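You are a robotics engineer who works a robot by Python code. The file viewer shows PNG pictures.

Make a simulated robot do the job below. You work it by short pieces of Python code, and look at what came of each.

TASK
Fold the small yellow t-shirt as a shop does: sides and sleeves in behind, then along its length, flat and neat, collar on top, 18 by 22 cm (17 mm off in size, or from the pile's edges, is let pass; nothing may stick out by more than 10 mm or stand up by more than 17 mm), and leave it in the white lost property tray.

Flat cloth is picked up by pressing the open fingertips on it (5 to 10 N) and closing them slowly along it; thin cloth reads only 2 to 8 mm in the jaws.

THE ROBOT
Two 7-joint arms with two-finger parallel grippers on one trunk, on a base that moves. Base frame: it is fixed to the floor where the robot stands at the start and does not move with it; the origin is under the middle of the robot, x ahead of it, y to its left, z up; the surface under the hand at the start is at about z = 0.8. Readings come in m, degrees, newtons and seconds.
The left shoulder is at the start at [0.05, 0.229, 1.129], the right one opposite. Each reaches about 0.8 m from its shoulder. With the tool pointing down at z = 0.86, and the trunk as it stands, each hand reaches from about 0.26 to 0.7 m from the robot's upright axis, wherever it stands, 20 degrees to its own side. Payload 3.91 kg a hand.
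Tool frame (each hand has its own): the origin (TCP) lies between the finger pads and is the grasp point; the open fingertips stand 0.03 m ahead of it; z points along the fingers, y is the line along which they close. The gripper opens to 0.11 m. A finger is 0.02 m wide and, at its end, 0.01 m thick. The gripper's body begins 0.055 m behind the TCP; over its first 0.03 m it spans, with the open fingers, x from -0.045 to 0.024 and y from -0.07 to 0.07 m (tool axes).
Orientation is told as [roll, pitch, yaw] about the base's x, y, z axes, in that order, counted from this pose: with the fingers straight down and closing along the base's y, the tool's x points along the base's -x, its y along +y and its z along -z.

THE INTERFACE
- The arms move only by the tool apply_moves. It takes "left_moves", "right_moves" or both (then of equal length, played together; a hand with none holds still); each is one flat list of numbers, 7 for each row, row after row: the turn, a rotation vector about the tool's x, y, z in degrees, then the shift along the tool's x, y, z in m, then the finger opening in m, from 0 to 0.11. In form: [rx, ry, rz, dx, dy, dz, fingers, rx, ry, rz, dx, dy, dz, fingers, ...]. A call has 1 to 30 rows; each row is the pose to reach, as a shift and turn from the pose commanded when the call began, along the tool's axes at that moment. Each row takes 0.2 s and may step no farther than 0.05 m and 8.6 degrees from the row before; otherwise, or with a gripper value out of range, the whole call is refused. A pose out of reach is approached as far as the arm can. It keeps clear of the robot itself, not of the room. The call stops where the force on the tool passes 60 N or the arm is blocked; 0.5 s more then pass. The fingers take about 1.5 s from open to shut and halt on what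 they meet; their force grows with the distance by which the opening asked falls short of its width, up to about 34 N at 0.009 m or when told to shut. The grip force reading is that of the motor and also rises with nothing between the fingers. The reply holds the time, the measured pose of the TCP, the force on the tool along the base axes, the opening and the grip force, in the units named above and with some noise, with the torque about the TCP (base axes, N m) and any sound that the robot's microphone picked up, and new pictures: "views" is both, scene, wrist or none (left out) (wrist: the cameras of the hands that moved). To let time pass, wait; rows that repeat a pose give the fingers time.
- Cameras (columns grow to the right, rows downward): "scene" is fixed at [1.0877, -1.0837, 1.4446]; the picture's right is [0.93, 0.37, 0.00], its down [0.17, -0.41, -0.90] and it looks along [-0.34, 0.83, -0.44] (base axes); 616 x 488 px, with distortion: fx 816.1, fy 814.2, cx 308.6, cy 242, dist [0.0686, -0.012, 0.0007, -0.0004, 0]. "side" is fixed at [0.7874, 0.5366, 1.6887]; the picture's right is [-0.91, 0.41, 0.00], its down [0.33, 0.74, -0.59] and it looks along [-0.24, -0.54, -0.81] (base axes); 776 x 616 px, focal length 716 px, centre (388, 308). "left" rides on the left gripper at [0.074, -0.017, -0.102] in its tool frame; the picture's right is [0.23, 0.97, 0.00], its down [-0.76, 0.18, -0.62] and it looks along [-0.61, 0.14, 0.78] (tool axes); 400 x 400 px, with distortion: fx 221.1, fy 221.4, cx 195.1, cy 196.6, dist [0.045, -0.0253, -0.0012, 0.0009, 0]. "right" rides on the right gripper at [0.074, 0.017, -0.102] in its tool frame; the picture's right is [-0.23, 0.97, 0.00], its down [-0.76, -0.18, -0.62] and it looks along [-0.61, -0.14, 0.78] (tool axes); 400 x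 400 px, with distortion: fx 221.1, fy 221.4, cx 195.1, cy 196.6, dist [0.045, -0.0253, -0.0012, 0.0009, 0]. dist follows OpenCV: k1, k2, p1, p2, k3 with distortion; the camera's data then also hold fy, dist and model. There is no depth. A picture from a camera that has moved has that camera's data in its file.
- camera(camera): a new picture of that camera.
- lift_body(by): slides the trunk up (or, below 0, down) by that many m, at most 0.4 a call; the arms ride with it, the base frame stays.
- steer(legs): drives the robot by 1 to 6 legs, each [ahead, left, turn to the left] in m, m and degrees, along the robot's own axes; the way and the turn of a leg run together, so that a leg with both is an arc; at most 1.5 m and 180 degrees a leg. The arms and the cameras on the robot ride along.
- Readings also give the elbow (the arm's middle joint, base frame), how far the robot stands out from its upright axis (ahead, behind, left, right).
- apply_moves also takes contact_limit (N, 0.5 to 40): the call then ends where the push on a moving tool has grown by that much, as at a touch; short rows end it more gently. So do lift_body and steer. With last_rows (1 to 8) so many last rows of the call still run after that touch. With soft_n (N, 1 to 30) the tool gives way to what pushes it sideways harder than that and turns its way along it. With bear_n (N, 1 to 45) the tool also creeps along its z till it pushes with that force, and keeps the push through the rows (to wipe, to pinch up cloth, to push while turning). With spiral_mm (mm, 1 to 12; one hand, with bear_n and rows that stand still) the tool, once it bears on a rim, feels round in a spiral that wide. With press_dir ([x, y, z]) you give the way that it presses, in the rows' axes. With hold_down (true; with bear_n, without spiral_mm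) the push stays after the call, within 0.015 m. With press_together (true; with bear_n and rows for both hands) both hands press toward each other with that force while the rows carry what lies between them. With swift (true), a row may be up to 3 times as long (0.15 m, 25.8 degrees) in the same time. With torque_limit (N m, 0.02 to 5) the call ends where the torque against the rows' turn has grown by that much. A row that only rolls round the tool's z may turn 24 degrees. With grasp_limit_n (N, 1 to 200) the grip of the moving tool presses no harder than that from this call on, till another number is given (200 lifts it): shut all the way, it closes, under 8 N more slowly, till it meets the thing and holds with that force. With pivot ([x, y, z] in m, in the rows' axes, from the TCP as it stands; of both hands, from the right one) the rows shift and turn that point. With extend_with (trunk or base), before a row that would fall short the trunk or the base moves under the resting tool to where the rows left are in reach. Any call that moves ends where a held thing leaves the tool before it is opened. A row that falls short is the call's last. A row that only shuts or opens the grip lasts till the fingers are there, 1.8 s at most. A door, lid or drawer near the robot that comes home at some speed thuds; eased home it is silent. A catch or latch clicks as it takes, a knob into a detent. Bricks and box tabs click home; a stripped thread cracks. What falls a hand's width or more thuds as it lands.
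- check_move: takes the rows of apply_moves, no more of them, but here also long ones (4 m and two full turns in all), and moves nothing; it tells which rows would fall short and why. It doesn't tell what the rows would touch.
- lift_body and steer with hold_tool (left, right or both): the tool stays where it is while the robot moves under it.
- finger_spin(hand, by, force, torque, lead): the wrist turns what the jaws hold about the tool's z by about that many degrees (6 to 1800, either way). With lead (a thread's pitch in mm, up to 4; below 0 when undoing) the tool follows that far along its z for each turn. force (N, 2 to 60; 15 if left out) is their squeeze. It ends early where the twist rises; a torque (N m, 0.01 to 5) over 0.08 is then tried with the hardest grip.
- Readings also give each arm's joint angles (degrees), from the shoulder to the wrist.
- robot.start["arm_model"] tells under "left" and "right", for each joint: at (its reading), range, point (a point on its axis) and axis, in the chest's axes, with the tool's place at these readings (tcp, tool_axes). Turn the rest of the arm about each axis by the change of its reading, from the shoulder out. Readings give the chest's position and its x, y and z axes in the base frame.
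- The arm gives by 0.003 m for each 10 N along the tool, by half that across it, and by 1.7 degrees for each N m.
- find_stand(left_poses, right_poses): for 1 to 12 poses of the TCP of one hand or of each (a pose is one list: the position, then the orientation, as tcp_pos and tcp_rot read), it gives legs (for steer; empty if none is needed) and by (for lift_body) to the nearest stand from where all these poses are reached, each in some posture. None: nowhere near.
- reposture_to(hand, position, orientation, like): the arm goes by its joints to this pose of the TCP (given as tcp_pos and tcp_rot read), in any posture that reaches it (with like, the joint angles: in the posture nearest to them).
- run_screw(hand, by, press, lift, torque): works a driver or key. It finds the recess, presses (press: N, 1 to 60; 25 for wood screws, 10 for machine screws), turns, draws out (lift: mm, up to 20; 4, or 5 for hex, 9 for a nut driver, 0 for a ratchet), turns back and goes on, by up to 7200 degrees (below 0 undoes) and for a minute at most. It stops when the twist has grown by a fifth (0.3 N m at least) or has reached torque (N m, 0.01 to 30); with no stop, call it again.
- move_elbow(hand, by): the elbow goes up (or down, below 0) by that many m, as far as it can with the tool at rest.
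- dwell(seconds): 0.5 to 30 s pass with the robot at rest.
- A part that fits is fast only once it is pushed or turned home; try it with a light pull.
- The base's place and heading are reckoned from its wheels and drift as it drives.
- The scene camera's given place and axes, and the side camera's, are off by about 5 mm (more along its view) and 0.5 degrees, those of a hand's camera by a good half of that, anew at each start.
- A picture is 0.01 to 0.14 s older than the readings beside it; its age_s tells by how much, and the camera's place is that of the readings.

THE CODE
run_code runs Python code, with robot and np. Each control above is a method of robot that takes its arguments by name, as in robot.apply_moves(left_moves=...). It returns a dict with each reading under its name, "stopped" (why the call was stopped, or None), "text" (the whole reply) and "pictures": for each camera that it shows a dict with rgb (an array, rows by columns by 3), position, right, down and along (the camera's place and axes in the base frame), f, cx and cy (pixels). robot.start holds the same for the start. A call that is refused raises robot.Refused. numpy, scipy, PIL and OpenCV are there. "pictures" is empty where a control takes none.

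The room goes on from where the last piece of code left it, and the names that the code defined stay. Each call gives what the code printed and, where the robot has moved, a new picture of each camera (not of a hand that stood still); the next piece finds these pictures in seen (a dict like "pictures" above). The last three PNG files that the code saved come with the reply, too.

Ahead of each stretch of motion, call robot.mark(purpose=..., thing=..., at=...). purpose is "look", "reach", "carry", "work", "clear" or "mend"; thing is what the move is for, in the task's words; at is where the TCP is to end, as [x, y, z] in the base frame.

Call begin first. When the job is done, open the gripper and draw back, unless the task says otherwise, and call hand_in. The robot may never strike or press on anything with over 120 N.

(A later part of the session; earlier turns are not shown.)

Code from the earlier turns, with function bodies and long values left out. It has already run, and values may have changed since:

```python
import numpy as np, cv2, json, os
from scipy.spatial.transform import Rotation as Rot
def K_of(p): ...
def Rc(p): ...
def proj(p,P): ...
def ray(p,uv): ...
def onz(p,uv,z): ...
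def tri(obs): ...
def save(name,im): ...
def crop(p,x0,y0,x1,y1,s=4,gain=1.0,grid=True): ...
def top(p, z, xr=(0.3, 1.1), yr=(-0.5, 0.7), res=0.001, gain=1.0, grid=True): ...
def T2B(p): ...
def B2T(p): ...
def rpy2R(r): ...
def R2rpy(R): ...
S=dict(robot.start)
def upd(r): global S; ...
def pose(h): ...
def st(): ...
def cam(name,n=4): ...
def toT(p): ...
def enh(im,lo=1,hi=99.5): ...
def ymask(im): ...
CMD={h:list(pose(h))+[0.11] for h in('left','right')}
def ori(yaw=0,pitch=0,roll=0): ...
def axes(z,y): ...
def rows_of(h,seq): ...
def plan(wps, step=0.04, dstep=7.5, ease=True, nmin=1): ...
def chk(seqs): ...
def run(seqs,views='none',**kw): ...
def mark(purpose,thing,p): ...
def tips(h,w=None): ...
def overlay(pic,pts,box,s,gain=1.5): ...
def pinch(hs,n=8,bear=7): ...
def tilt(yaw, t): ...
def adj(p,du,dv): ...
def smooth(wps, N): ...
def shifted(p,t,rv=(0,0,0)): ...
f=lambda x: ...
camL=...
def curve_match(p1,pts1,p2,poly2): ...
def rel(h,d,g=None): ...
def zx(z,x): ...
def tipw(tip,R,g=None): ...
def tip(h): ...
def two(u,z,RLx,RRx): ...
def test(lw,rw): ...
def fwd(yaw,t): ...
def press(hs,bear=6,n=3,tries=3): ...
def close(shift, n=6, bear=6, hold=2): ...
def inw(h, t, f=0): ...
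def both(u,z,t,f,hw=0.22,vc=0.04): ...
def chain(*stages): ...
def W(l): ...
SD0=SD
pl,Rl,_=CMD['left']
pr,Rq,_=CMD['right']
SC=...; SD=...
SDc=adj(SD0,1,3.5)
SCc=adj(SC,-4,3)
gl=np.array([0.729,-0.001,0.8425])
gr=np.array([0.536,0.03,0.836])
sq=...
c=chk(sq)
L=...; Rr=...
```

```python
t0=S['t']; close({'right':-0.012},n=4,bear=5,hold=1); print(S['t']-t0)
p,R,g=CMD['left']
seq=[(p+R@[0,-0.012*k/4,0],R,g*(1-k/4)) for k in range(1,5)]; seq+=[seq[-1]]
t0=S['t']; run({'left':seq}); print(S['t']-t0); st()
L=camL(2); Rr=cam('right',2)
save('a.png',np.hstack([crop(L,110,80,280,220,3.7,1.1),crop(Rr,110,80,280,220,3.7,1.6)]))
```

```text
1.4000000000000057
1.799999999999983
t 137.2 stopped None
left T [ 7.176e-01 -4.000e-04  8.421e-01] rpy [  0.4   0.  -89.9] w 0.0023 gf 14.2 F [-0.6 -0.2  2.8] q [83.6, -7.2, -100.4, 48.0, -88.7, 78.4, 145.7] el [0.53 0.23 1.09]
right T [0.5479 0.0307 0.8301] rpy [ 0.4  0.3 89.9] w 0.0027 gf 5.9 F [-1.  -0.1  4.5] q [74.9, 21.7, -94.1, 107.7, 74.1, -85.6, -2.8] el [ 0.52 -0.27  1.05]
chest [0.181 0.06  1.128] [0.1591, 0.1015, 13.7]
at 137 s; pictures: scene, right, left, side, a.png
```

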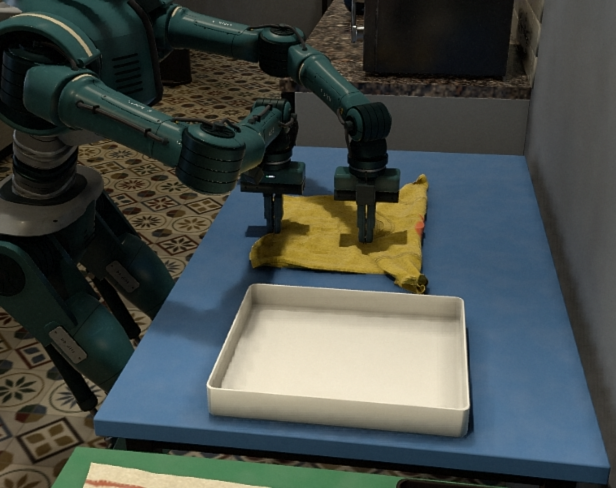

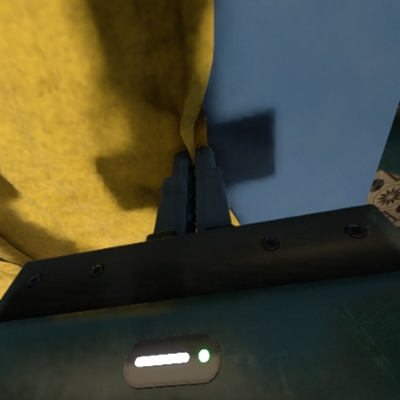

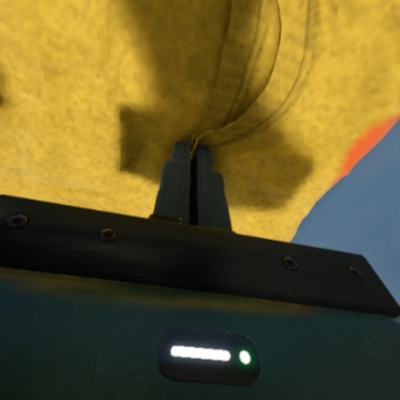

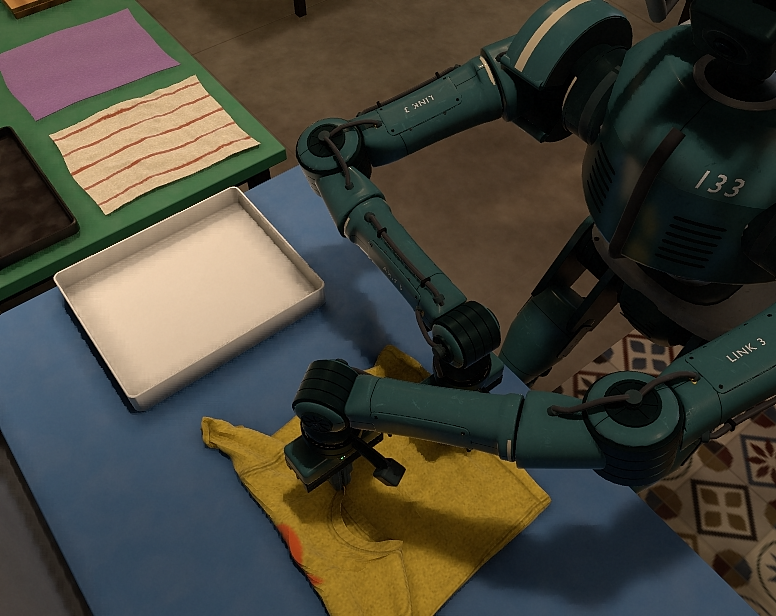

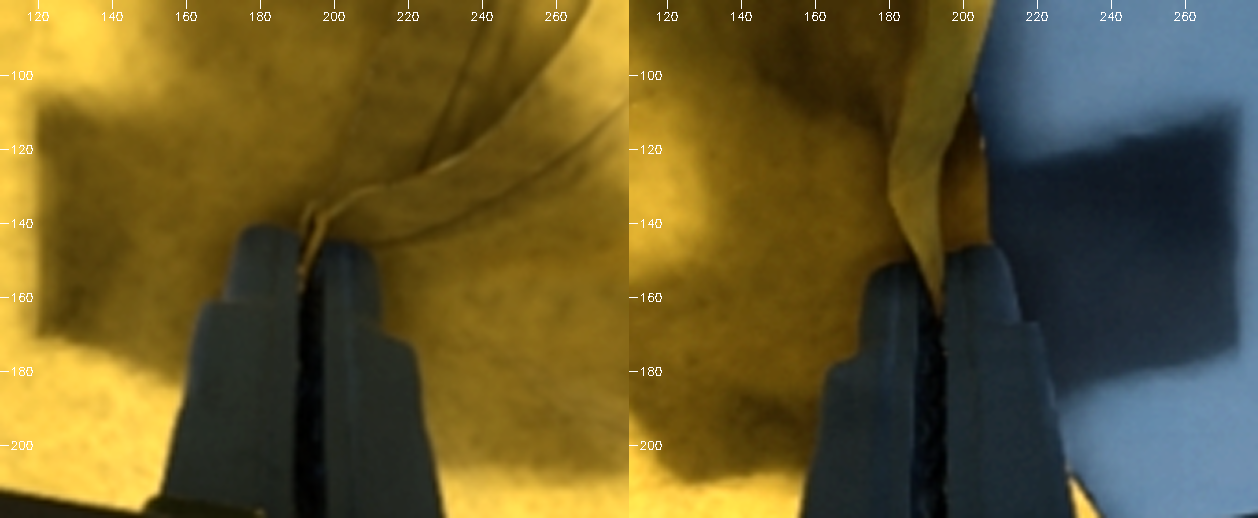

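```python
pr,Rq,_=CMD['right']; z=pr[2]
def rw(u,v): return (np.array([u,v,z]),Rq,0)
def lw(u,v,zz,t): R=fwd(-90,t); return (np.array([u,v,zz])-R@[0,0,0.03],R,0)
sq=smooth({'left':[lw(0.728,-0.001,0.842,2),lw(0.78,-0.004,0.888,10),lw(0.835,-0.010,0.868,19),lw(0.858,-0.012,0.822,24)],
           'right':[rw(0.546,0.031),rw(0.528,0.034),rw(0.495,0.038),rw(0.478,0.040)]},13)
c=chk(sq); print(c)
if 'every row' in c:
    mark('work','yellow t-shirt collar',sq['left'][-1][0])
    run(sq); st()
    SD=cam('side',3); SC=cam('scene',3); L=camL(2); Rr=cam('right',2)
    save('a.png',top(SD,0.803,(0.40,0.98),(-0.25,0.32),0.0006,1.5))
    save('b.png',crop(SC,190,150,480,310,3.8,1.5))
    save('c.png',np.hstack([crop(L,0,0,330,230,2,1.1),crop(Rr,0,0,330,230,2,1.4)]))
```

```text
left hand would fall short: row 9, 10, 11, 12, 13 (row 9: joint 2 at its end (1 is at the shoulder); short by 0.006 m and 1.0 degrees; no clear posture reaches the last pose from here; it does with the base 0.1 m ahead and 0.0 to the left; it does with the tool turned by [-14.0, -25.0, -9.0] degrees about the base axes; with extend_with the robot looks for a place from which the rows are in reach)
at 137 s; pictures: scene, side
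```

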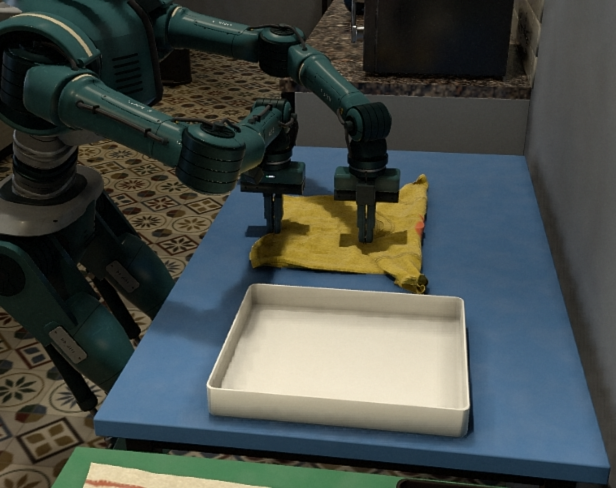

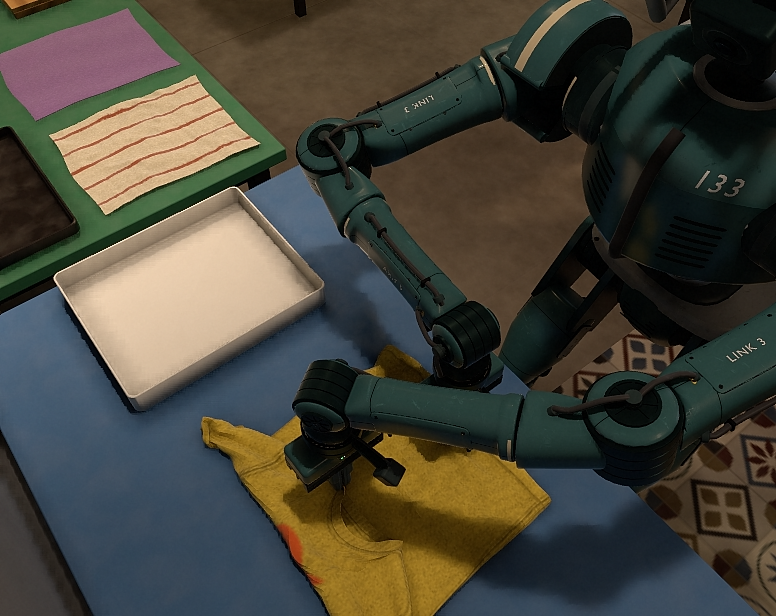

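```python
def lean(R,t,az):
    a=np.radians(az); ax=np.array([np.sin(a),-np.cos(a),0])
    return Rot.from_rotvec(ax*np.radians(t)).as_matrix()@R
print(lean(ori(-90),30,0)[:,2],lean(ori(-90),30,-90)[:,2])
def lw(u,v,zz,t): R=lean(ori(-90),t,-38); return (np.array([u,v,zz])-R@[0,0,0.03],R,0)
sq=smooth({'left':[lw(0.728,-0.001,0.842,4),lw(0.78,-0.004,0.888,18),lw(0.835,-0.010,0.868,33),lw(0.858,-0.012,0.824,40)],
           'right':[rw(0.546,0.031),rw(0.528,0.034),rw(0.495,0.038),rw(0.478,0.040)]},13)
c=chk(sq); print(c)
if 'every row' in c:
    mark('work','yellow t-shirt collar',sq['left'][-1][0])
    run(sq); st()
    SD=cam('side',3); SC=cam('scene',3); L=camL(2); Rr=cam('right',2)
    save('a.png',top(SD,0.803,(0.40,0.98),(-0.25,0.32),0.0006,1.5))
    save('b.png',crop(SC,190,150,480,310,3.8,1.5))
    save('c.png',np.hstack([crop(L,0,0,330,230,2,1.1),crop(Rr,0,0,330,230,2,1.4)]))
```

```text
[ 0.5        0.        -0.8660254] [ 3.06161700e-17 -5.00000000e-01 -8.66025404e-01]
every row is in reach
t 140.3 stopped None
left T [8.434e-01 4.000e-04 8.465e-01] rpy [ 33.5 -23.2 -97.1] w 0.0023 gf 14.3 F [-0.7 -0.4  0.4] q [78.0, 1.3, -96.7, 47.2, -103.9, 37.6, 142.6] el [0.53 0.28 1.06]
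right T [0.4791 0.0397 0.8301] rpy [ 0.1  0.3 90. ] w 0.0027 gf 6.0 F [1.6 0.  4.8] q [72.6, 20.2, -95.7, 119.3, 70.2, -88.2, 10.3] el [ 0.51 -0.26  1.04]
chest [0.181 0.06  1.128] [0.1591, 0.1015, 13.7]
at 140 s; pictures: scene, right, left, side, a.png, b.png, c.png
```

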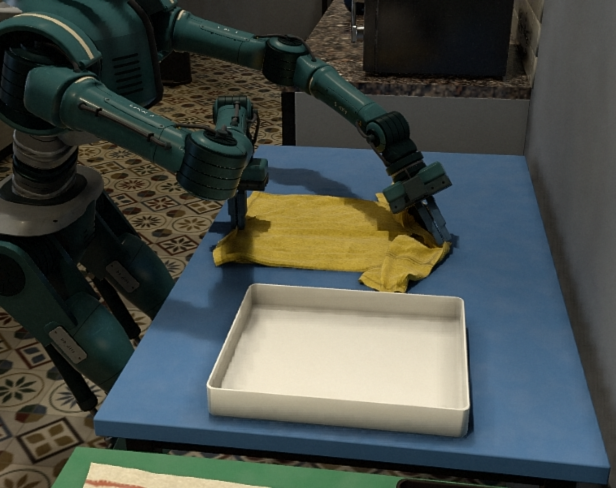

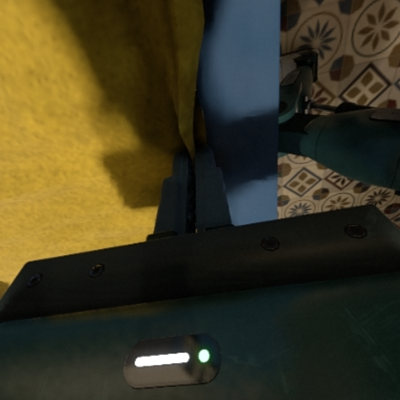

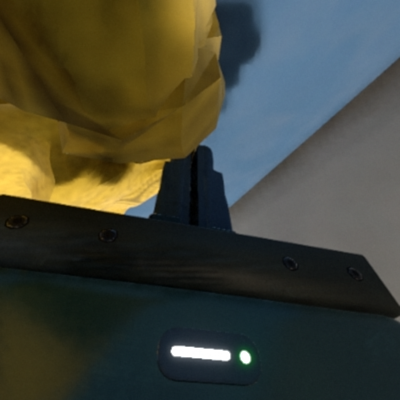

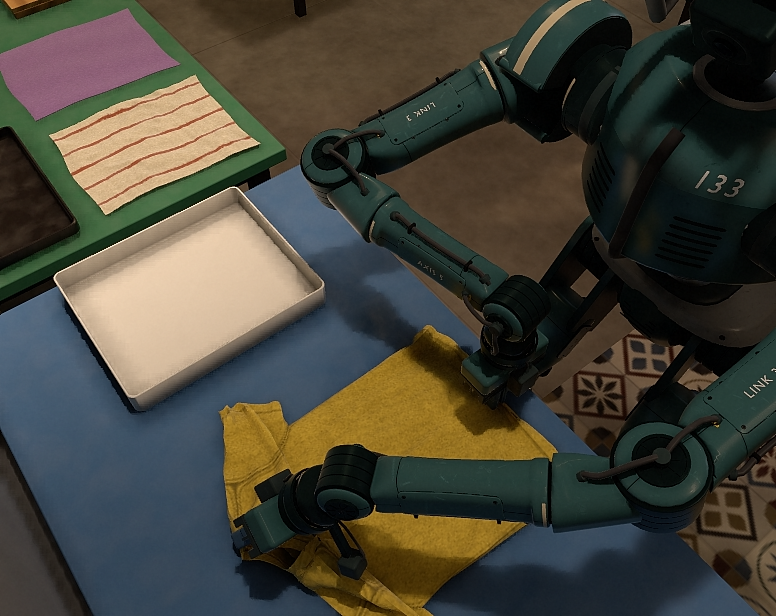

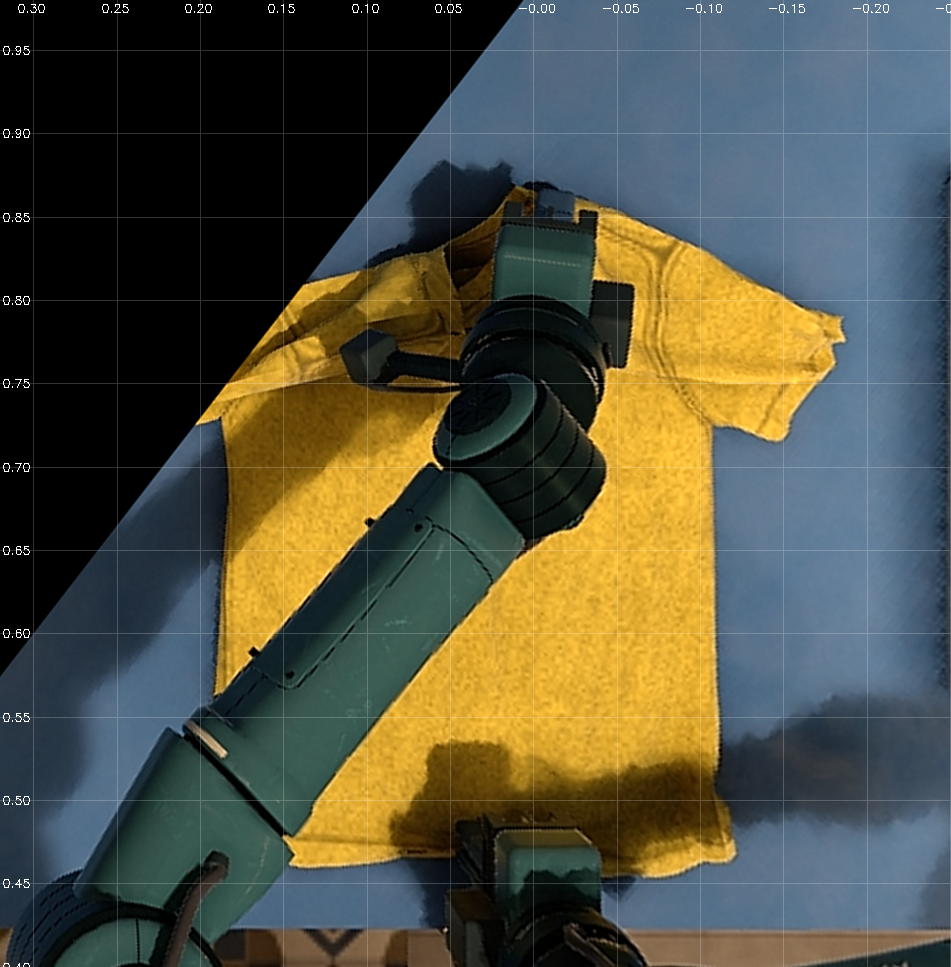

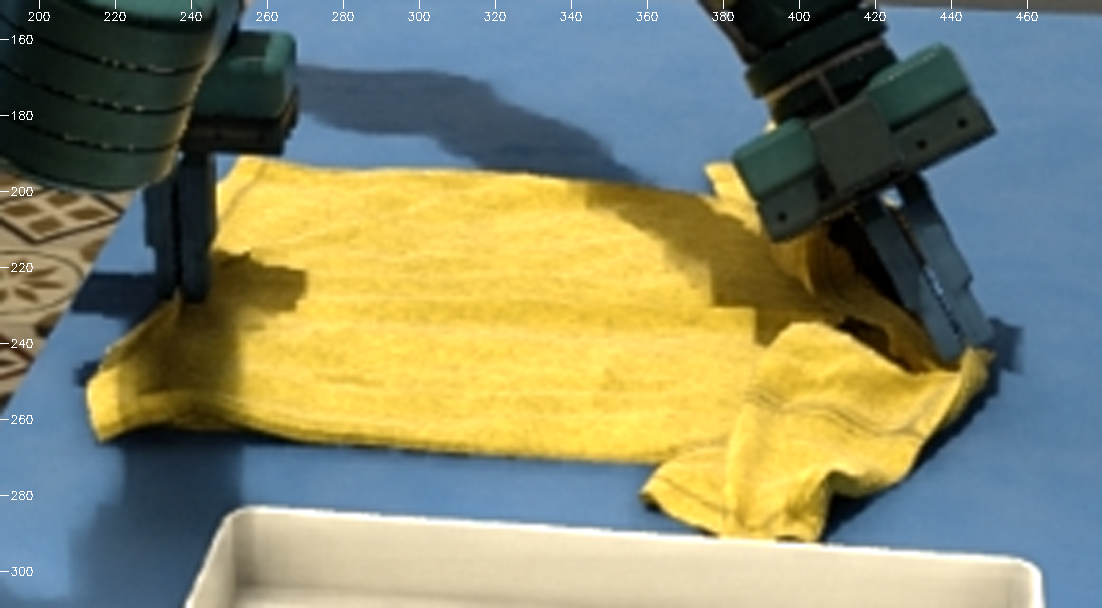

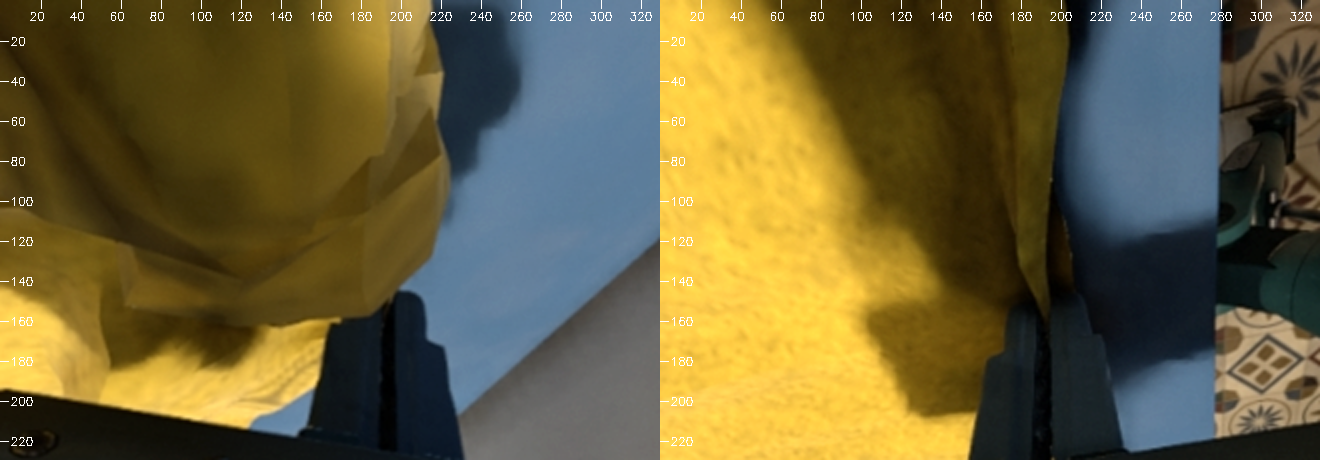

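```python
def lw2(u,v,zz,t,az): R=lean(ori(-90),t,az); return (np.array([u,v,zz])-R@[0,0,0.03],R,0)
sq=smooth({'left':[lw2(0.886,-0.014,0.822,41,-32)]},4)
c=chk(sq); print(c)
if 'every row' in c:
    mark('work','yellow t-shirt collar',sq['left'][-1][0])
    run(sq); st()
    SD=cam('side',3); SC=cam('scene',3); L=camL(2); Rr=cam('right',2)
    save('a.png',top(SD,0.803,(0.40,0.98),(-0.25,0.32),0.0006,1.5))
    save('b.png',crop(SC,190,150,480,310,3.8,1.5))
```

```text
every row is in reach
t 141.6 stopped None
left T [ 0.8698 -0.0027  0.8439] rpy [ 36.3 -20.1 -96.7] w 0.0023 gf 14.3 F [-2.2 -0.2  0.2] q [77.0, -6.1, -96.0, 33.1, -102.8, 36.6, 135.8] el [0.53 0.24 1.06]
right T [0.4791 0.0396 0.8301] rpy [ 0.1  0.3 90. ] w 0.0027 gf 6.5 F [1.7 0.3 4.6] q [72.6, 20.2, -95.7, 119.3, 70.2, -88.2, 10.3] el [ 0.51 -0.26  1.04]
chest [0.181 0.06  1.128] [0.1591, 0.1015, 13.7]
at 142 s; pictures: scene, left, side, a.png, b.png
```

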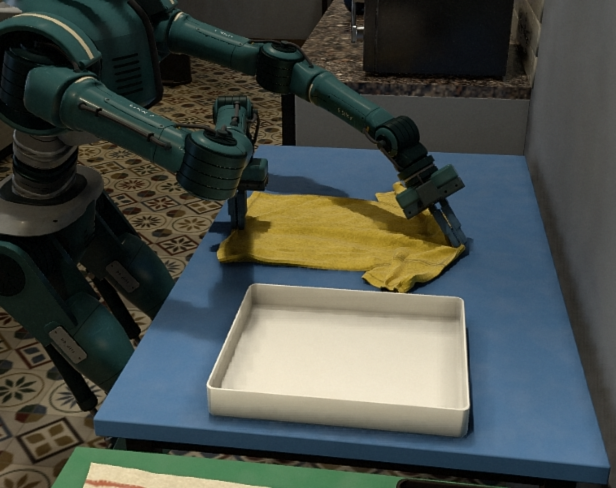

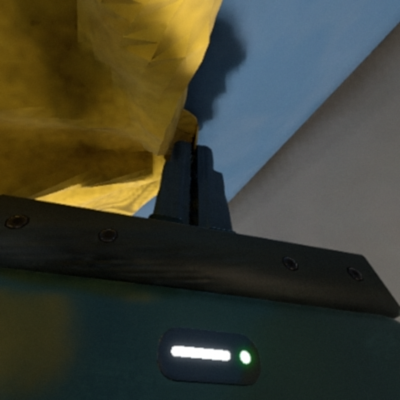

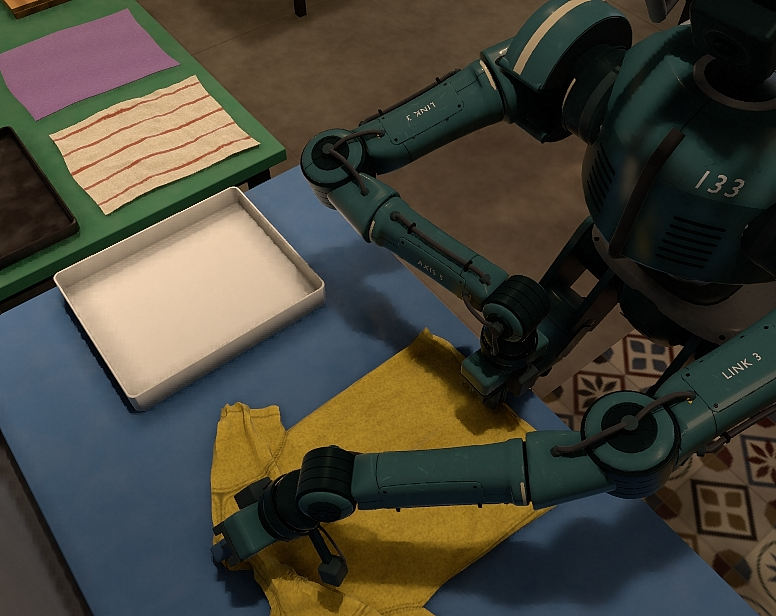

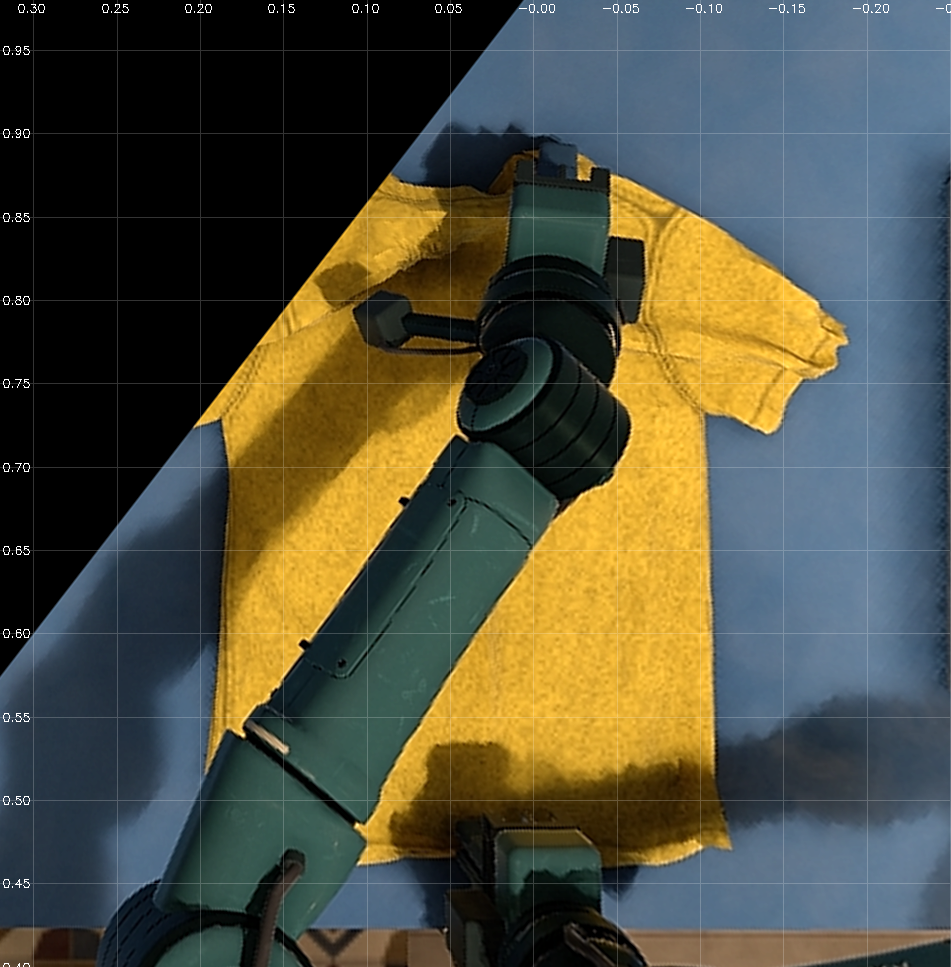

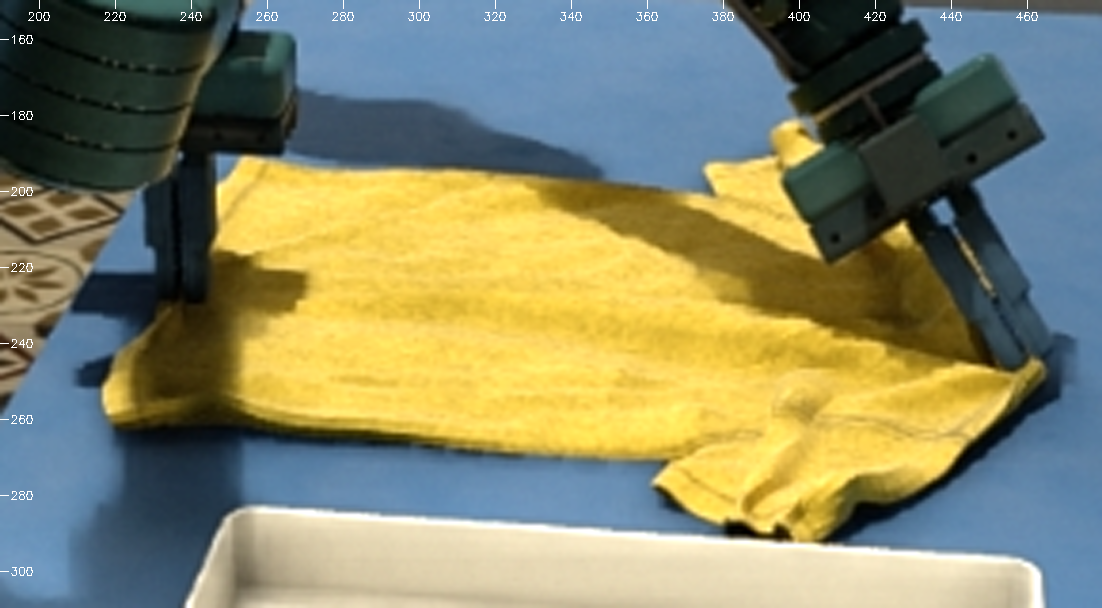

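```python
pl,Rl,_=CMD['left']; pr,Rq,_=CMD['right']
sq=chain(lambda: {'left':[(pl+[-0.004,0,-0.003],Rl,0.012),(pl+[-0.003,0,0.001],Rl,0.025)],'right':[(pr+[-0.004,0,0.003],Rq,0.015),(pr+[-0.008,0,0.008],Rq,0.03)]},
         lambda: plan({'left':[(pl+[0.0,0.0,0.05],Rl,0.03),([0.83,0.13,0.95],lean(ori(-130),22,-20),0.035),([0.78,0.262,0.92],ori(180),0.04)],
                       'right':[(pr+[-0.012,0,0.045],Rq,0.035),([0.465,0.11,0.91],ori(50),0.04),([0.478,0.185,0.90],ori(0),0.04)]}))
c=chk(sq); print(len(sq['left']),c)
if 'every row' in c:
    mark('reach','yellow t-shirt left sleeve and hem corner',[0.78,0.262,0.92])
    run(sq); st()
    SD=cam('side',3); SC=cam('scene',3); L=camL(3); Rr=cam('right',3)
    save('a.png',top(SD,0.803,(0.40,0.98),(-0.25,0.32),0.0006,1.5))
    save('b.png',crop(SC,190,150,480,310,3.8,1.5))
    save('c.png',np.hstack([top(L,0.808,(0.66,0.92),(0.08,0.34),0.0004,1.0),top(Rr,0.802,(0.38,0.64),(0.02,0.28),0.0004,1.3)]))
```

```text
18 every row is in reach
t 146.3 stopped None
left T [0.7804 0.2626 0.9201] rpy [-1.000e-01  1.000e-01 -1.799e+02] w 0.0394 gf 0.0 F [-0.1 -0.3  0.2] q [91.5, 26.2, -97.3, 59.4, -85.6, 84.9, 33.0] el [0.52 0.41 1.13]
right T [0.4768 0.1844 0.8979] rpy [-0.1  0.   0.4] w 0.0382 gf 0.1 F [0. 0. 0.] q [73.3, -7.5, -84.5, 97.3, 74.3, -99.6, 102.3] el [ 0.52 -0.11  1.04]
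chest [0.181 0.06  1.13 ] [0.1591, 0.1015, 13.7]
at 146 s; pictures: scene, right, left, side, a.png, b.png, c.png
```

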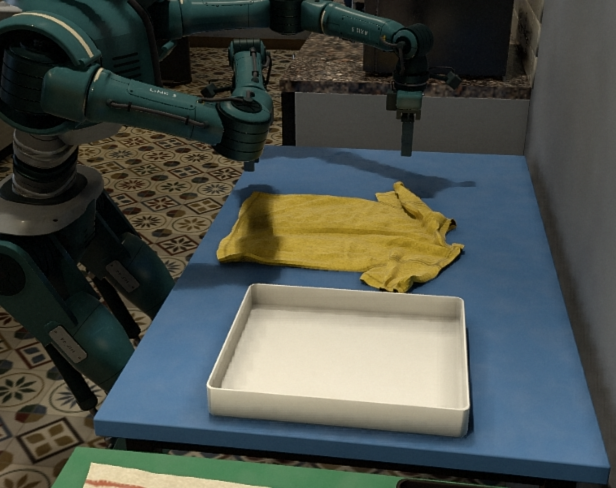

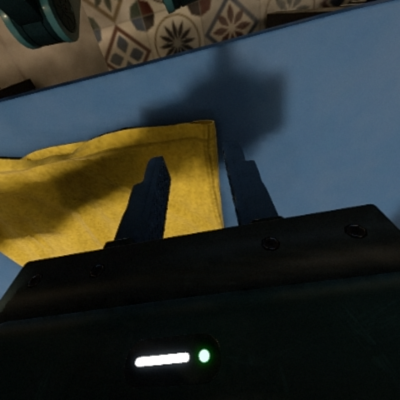

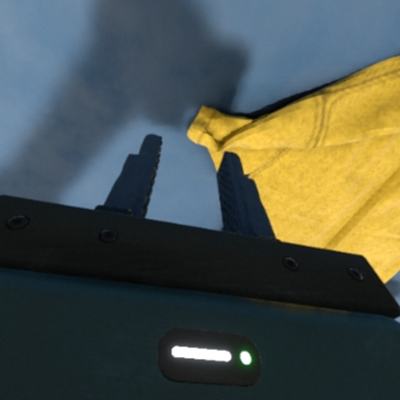

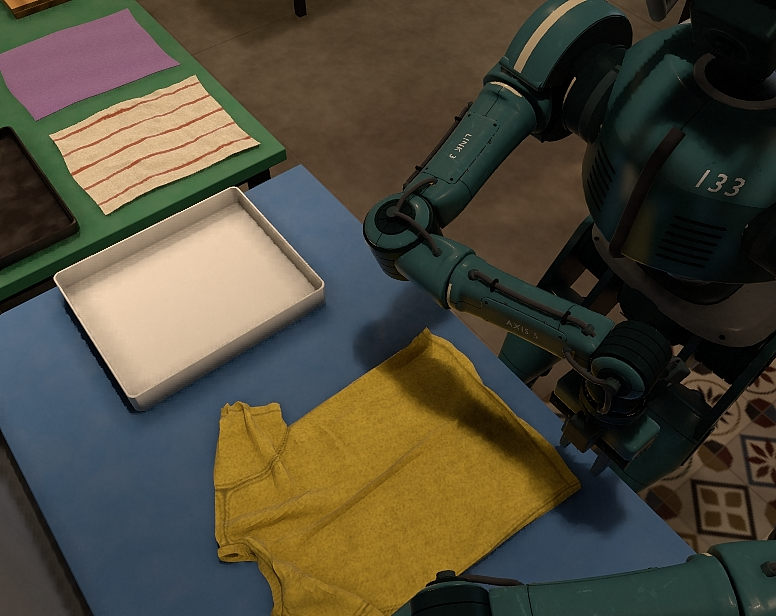

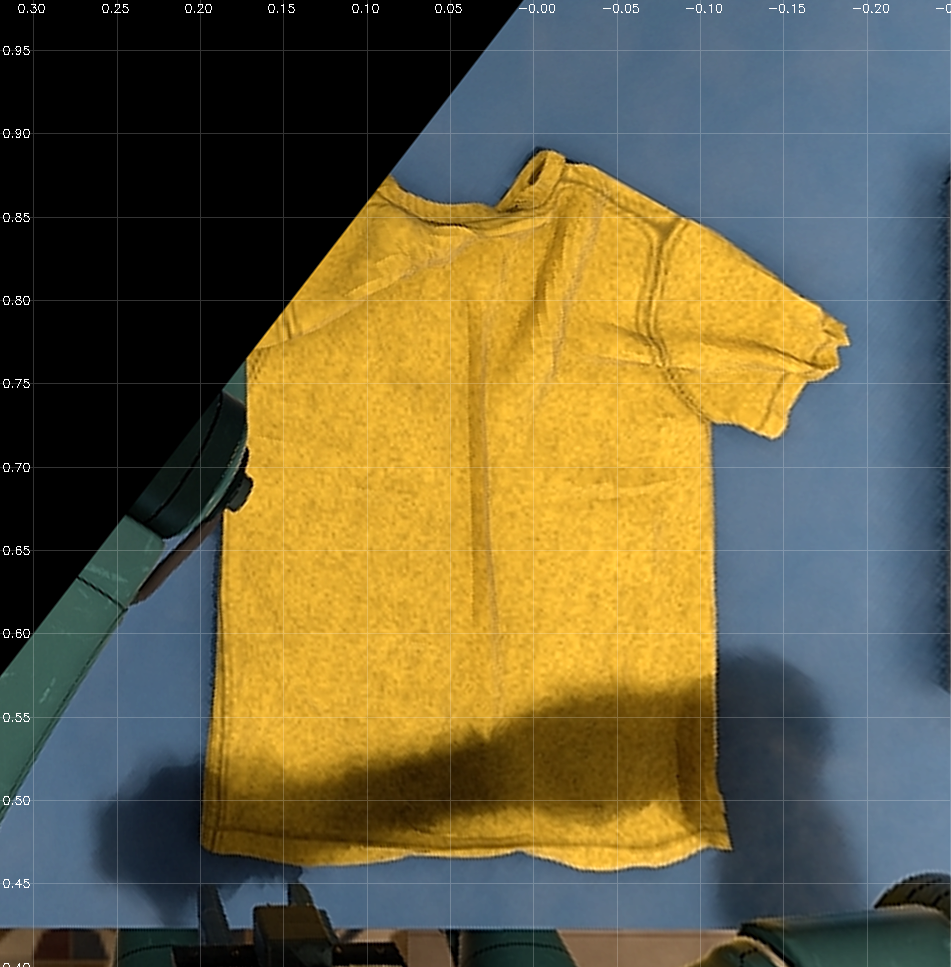

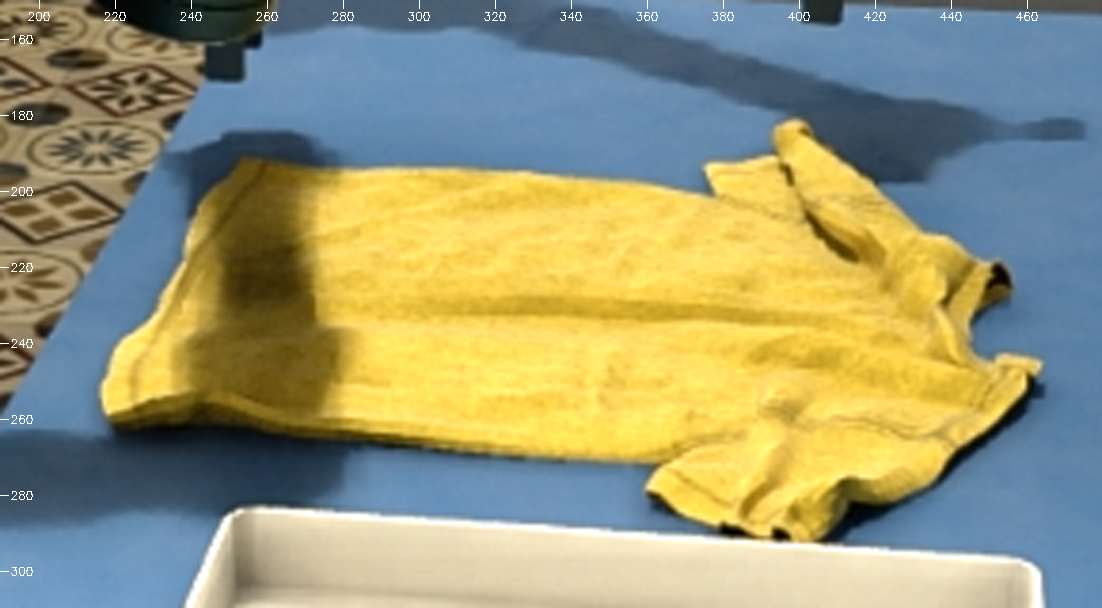

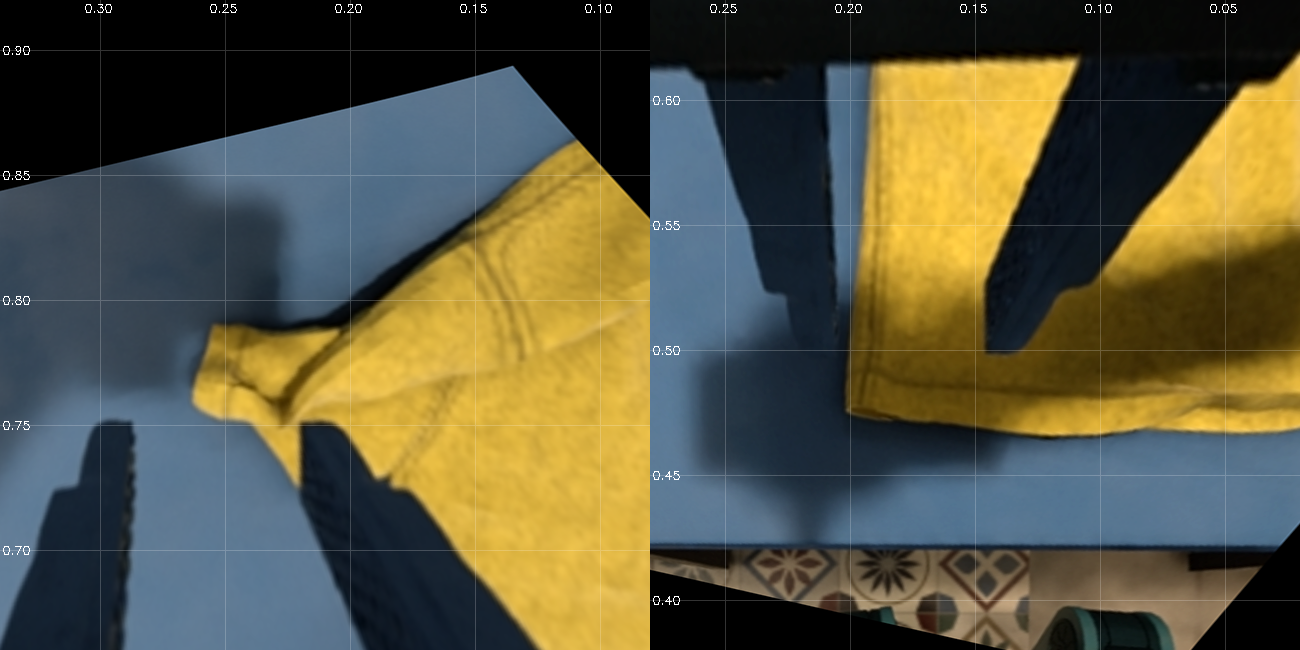

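```python
def tp(u,v,z,R,g): return (np.array([u,v,z])-R@[0,0,0.03],R,g)
Rs=lean(ori(180),16,-15)
sq=plan({'left':[tp(0.812,0.15,0.85,lean(ori(180),12,-15),0.015),tp(0.822,0.126,0.812,Rs,0.006)],
         'right':[tp(0.486,0.197,0.83,ori(0),0.036),tp(0.488,0.200,0.805,ori(0),0.036)]},step=0.025)
sl=chain(lambda: sq, lambda: plan({'left':[tp(0.858,0.130,0.81,lean(ori(180),24,-15),0.006)],'right':[(None,None,None)]}))
c=chk(sl); print(c)
if 'every row' in c:
    mark('reach','yellow t-shirt left hem corner and shoulder',sq['right'][-1][0])
    run(sq); st()
    press(['left','right'],4,n=3)
    L=camL(2); Rr=cam('right',2)
    save('a.png',np.hstack([crop(L,90,60,290,220,3.2,1.1),crop(Rr,110,80,280,240,3.2,1.8)]))
```

```text
every row is in reach
t 148.6 stopped None
left T [0.8148 0.1286 0.8409] rpy [   3.9   15.5 -179.5] w 0.0062 gf 0.1 F [-0.1 -0.3  0.7] q [84.0, 10.5, -101.4, 53.4, -96.0, 62.7, 46.2] el [0.54 0.33 1.09]
right T [0.4874 0.1992 0.8324] rpy [-0.2 -0.1  0.4] w 0.0355 gf 0.1 F [-0.3  0.4  0.2] q [68.7, -9.3, -91.2, 89.4, 68.9, -92.3, 98.0] el [ 0.51 -0.1   1.02]
chest [0.181 0.06  1.129] [0.1591, 0.1015, 13.7]
press {'left': (np.float64(0.8399), array([-0.8, -0.1,  3.3])), 'right': (np.float64(0.8304), array([-0. ,  0.2,  4.4]))}
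at 150 s; pictures: scene, right, left, side, a.png
```

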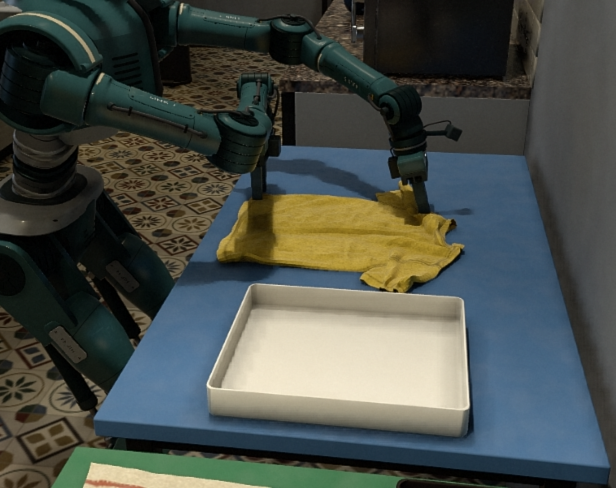

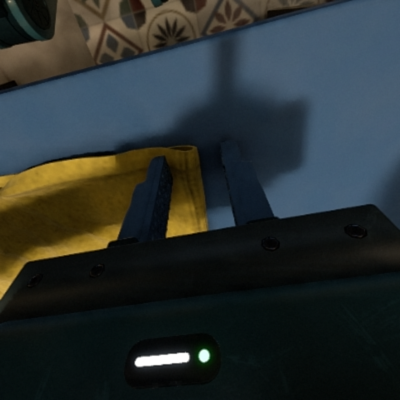

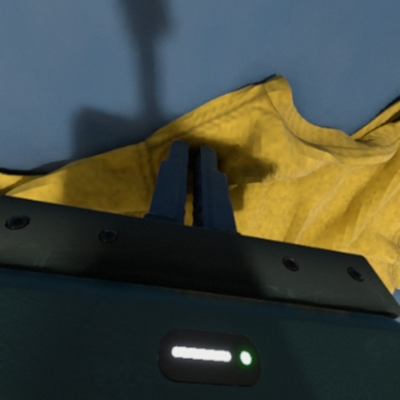

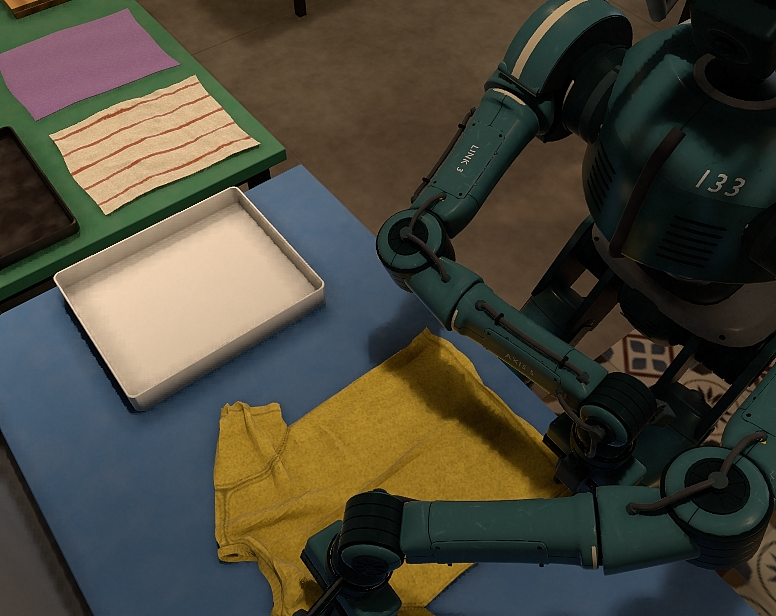

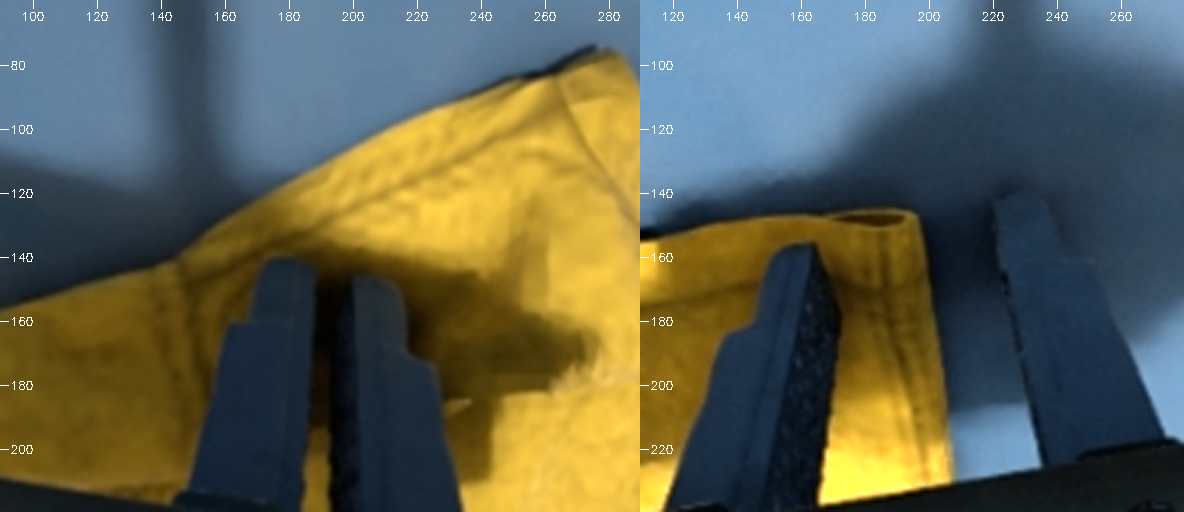

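```python
close({'right':-0.016},n=4,bear=5,hold=1)
p,R,g=CMD['left']; t0_=p+R@[0,0,0.03]
R2=lean(ori(180),22,-15)
sq=smooth({'left':[(t0_+[0.033,0.004,0.0008]-R2@[0,0,0.03],R2,g)]},6)
mark('work','yellow t-shirt left shoulder',sq['left'][-1][0])
run(sq,bear_n=2.5); st()
SD=cam('side',2); SC=cam('scene',3); L=camL(2); Rr=cam('right',2)
save('a.png',np.hstack([crop(L,0,40,330,240,2,1.1),crop(Rr,110,80,280,240,2.5,1.8)]))
save('b.png',crop(SC,190,150,480,310,3.8,1.5))
```

```text
t 152.4 stopped None
left T [0.8448 0.1335 0.8411] rpy [   6.4   21.3 -178.6] w 0.0062 gf 0.0 F [-0.4 -0.3  0.2] q [82.7, 9.7, -100.6, 48.5, -97.9, 56.3, 43.5] el [0.54 0.32 1.09]
right T [0.4868 0.1847 0.8305] rpy [-0.1 -0.3  0.1] w 0.0031 gf 14.3 F [-0.1  1.1  4.4] q [68.4, -6.5, -91.3, 92.8, 68.3, -92.3, 99.0] el [ 0.51 -0.11  1.02]
chest [0.181 0.06  1.129] [0.1591, 0.1015, 13.7]
at 152 s; pictures: scene, right, left, side, a.png, b.png
```

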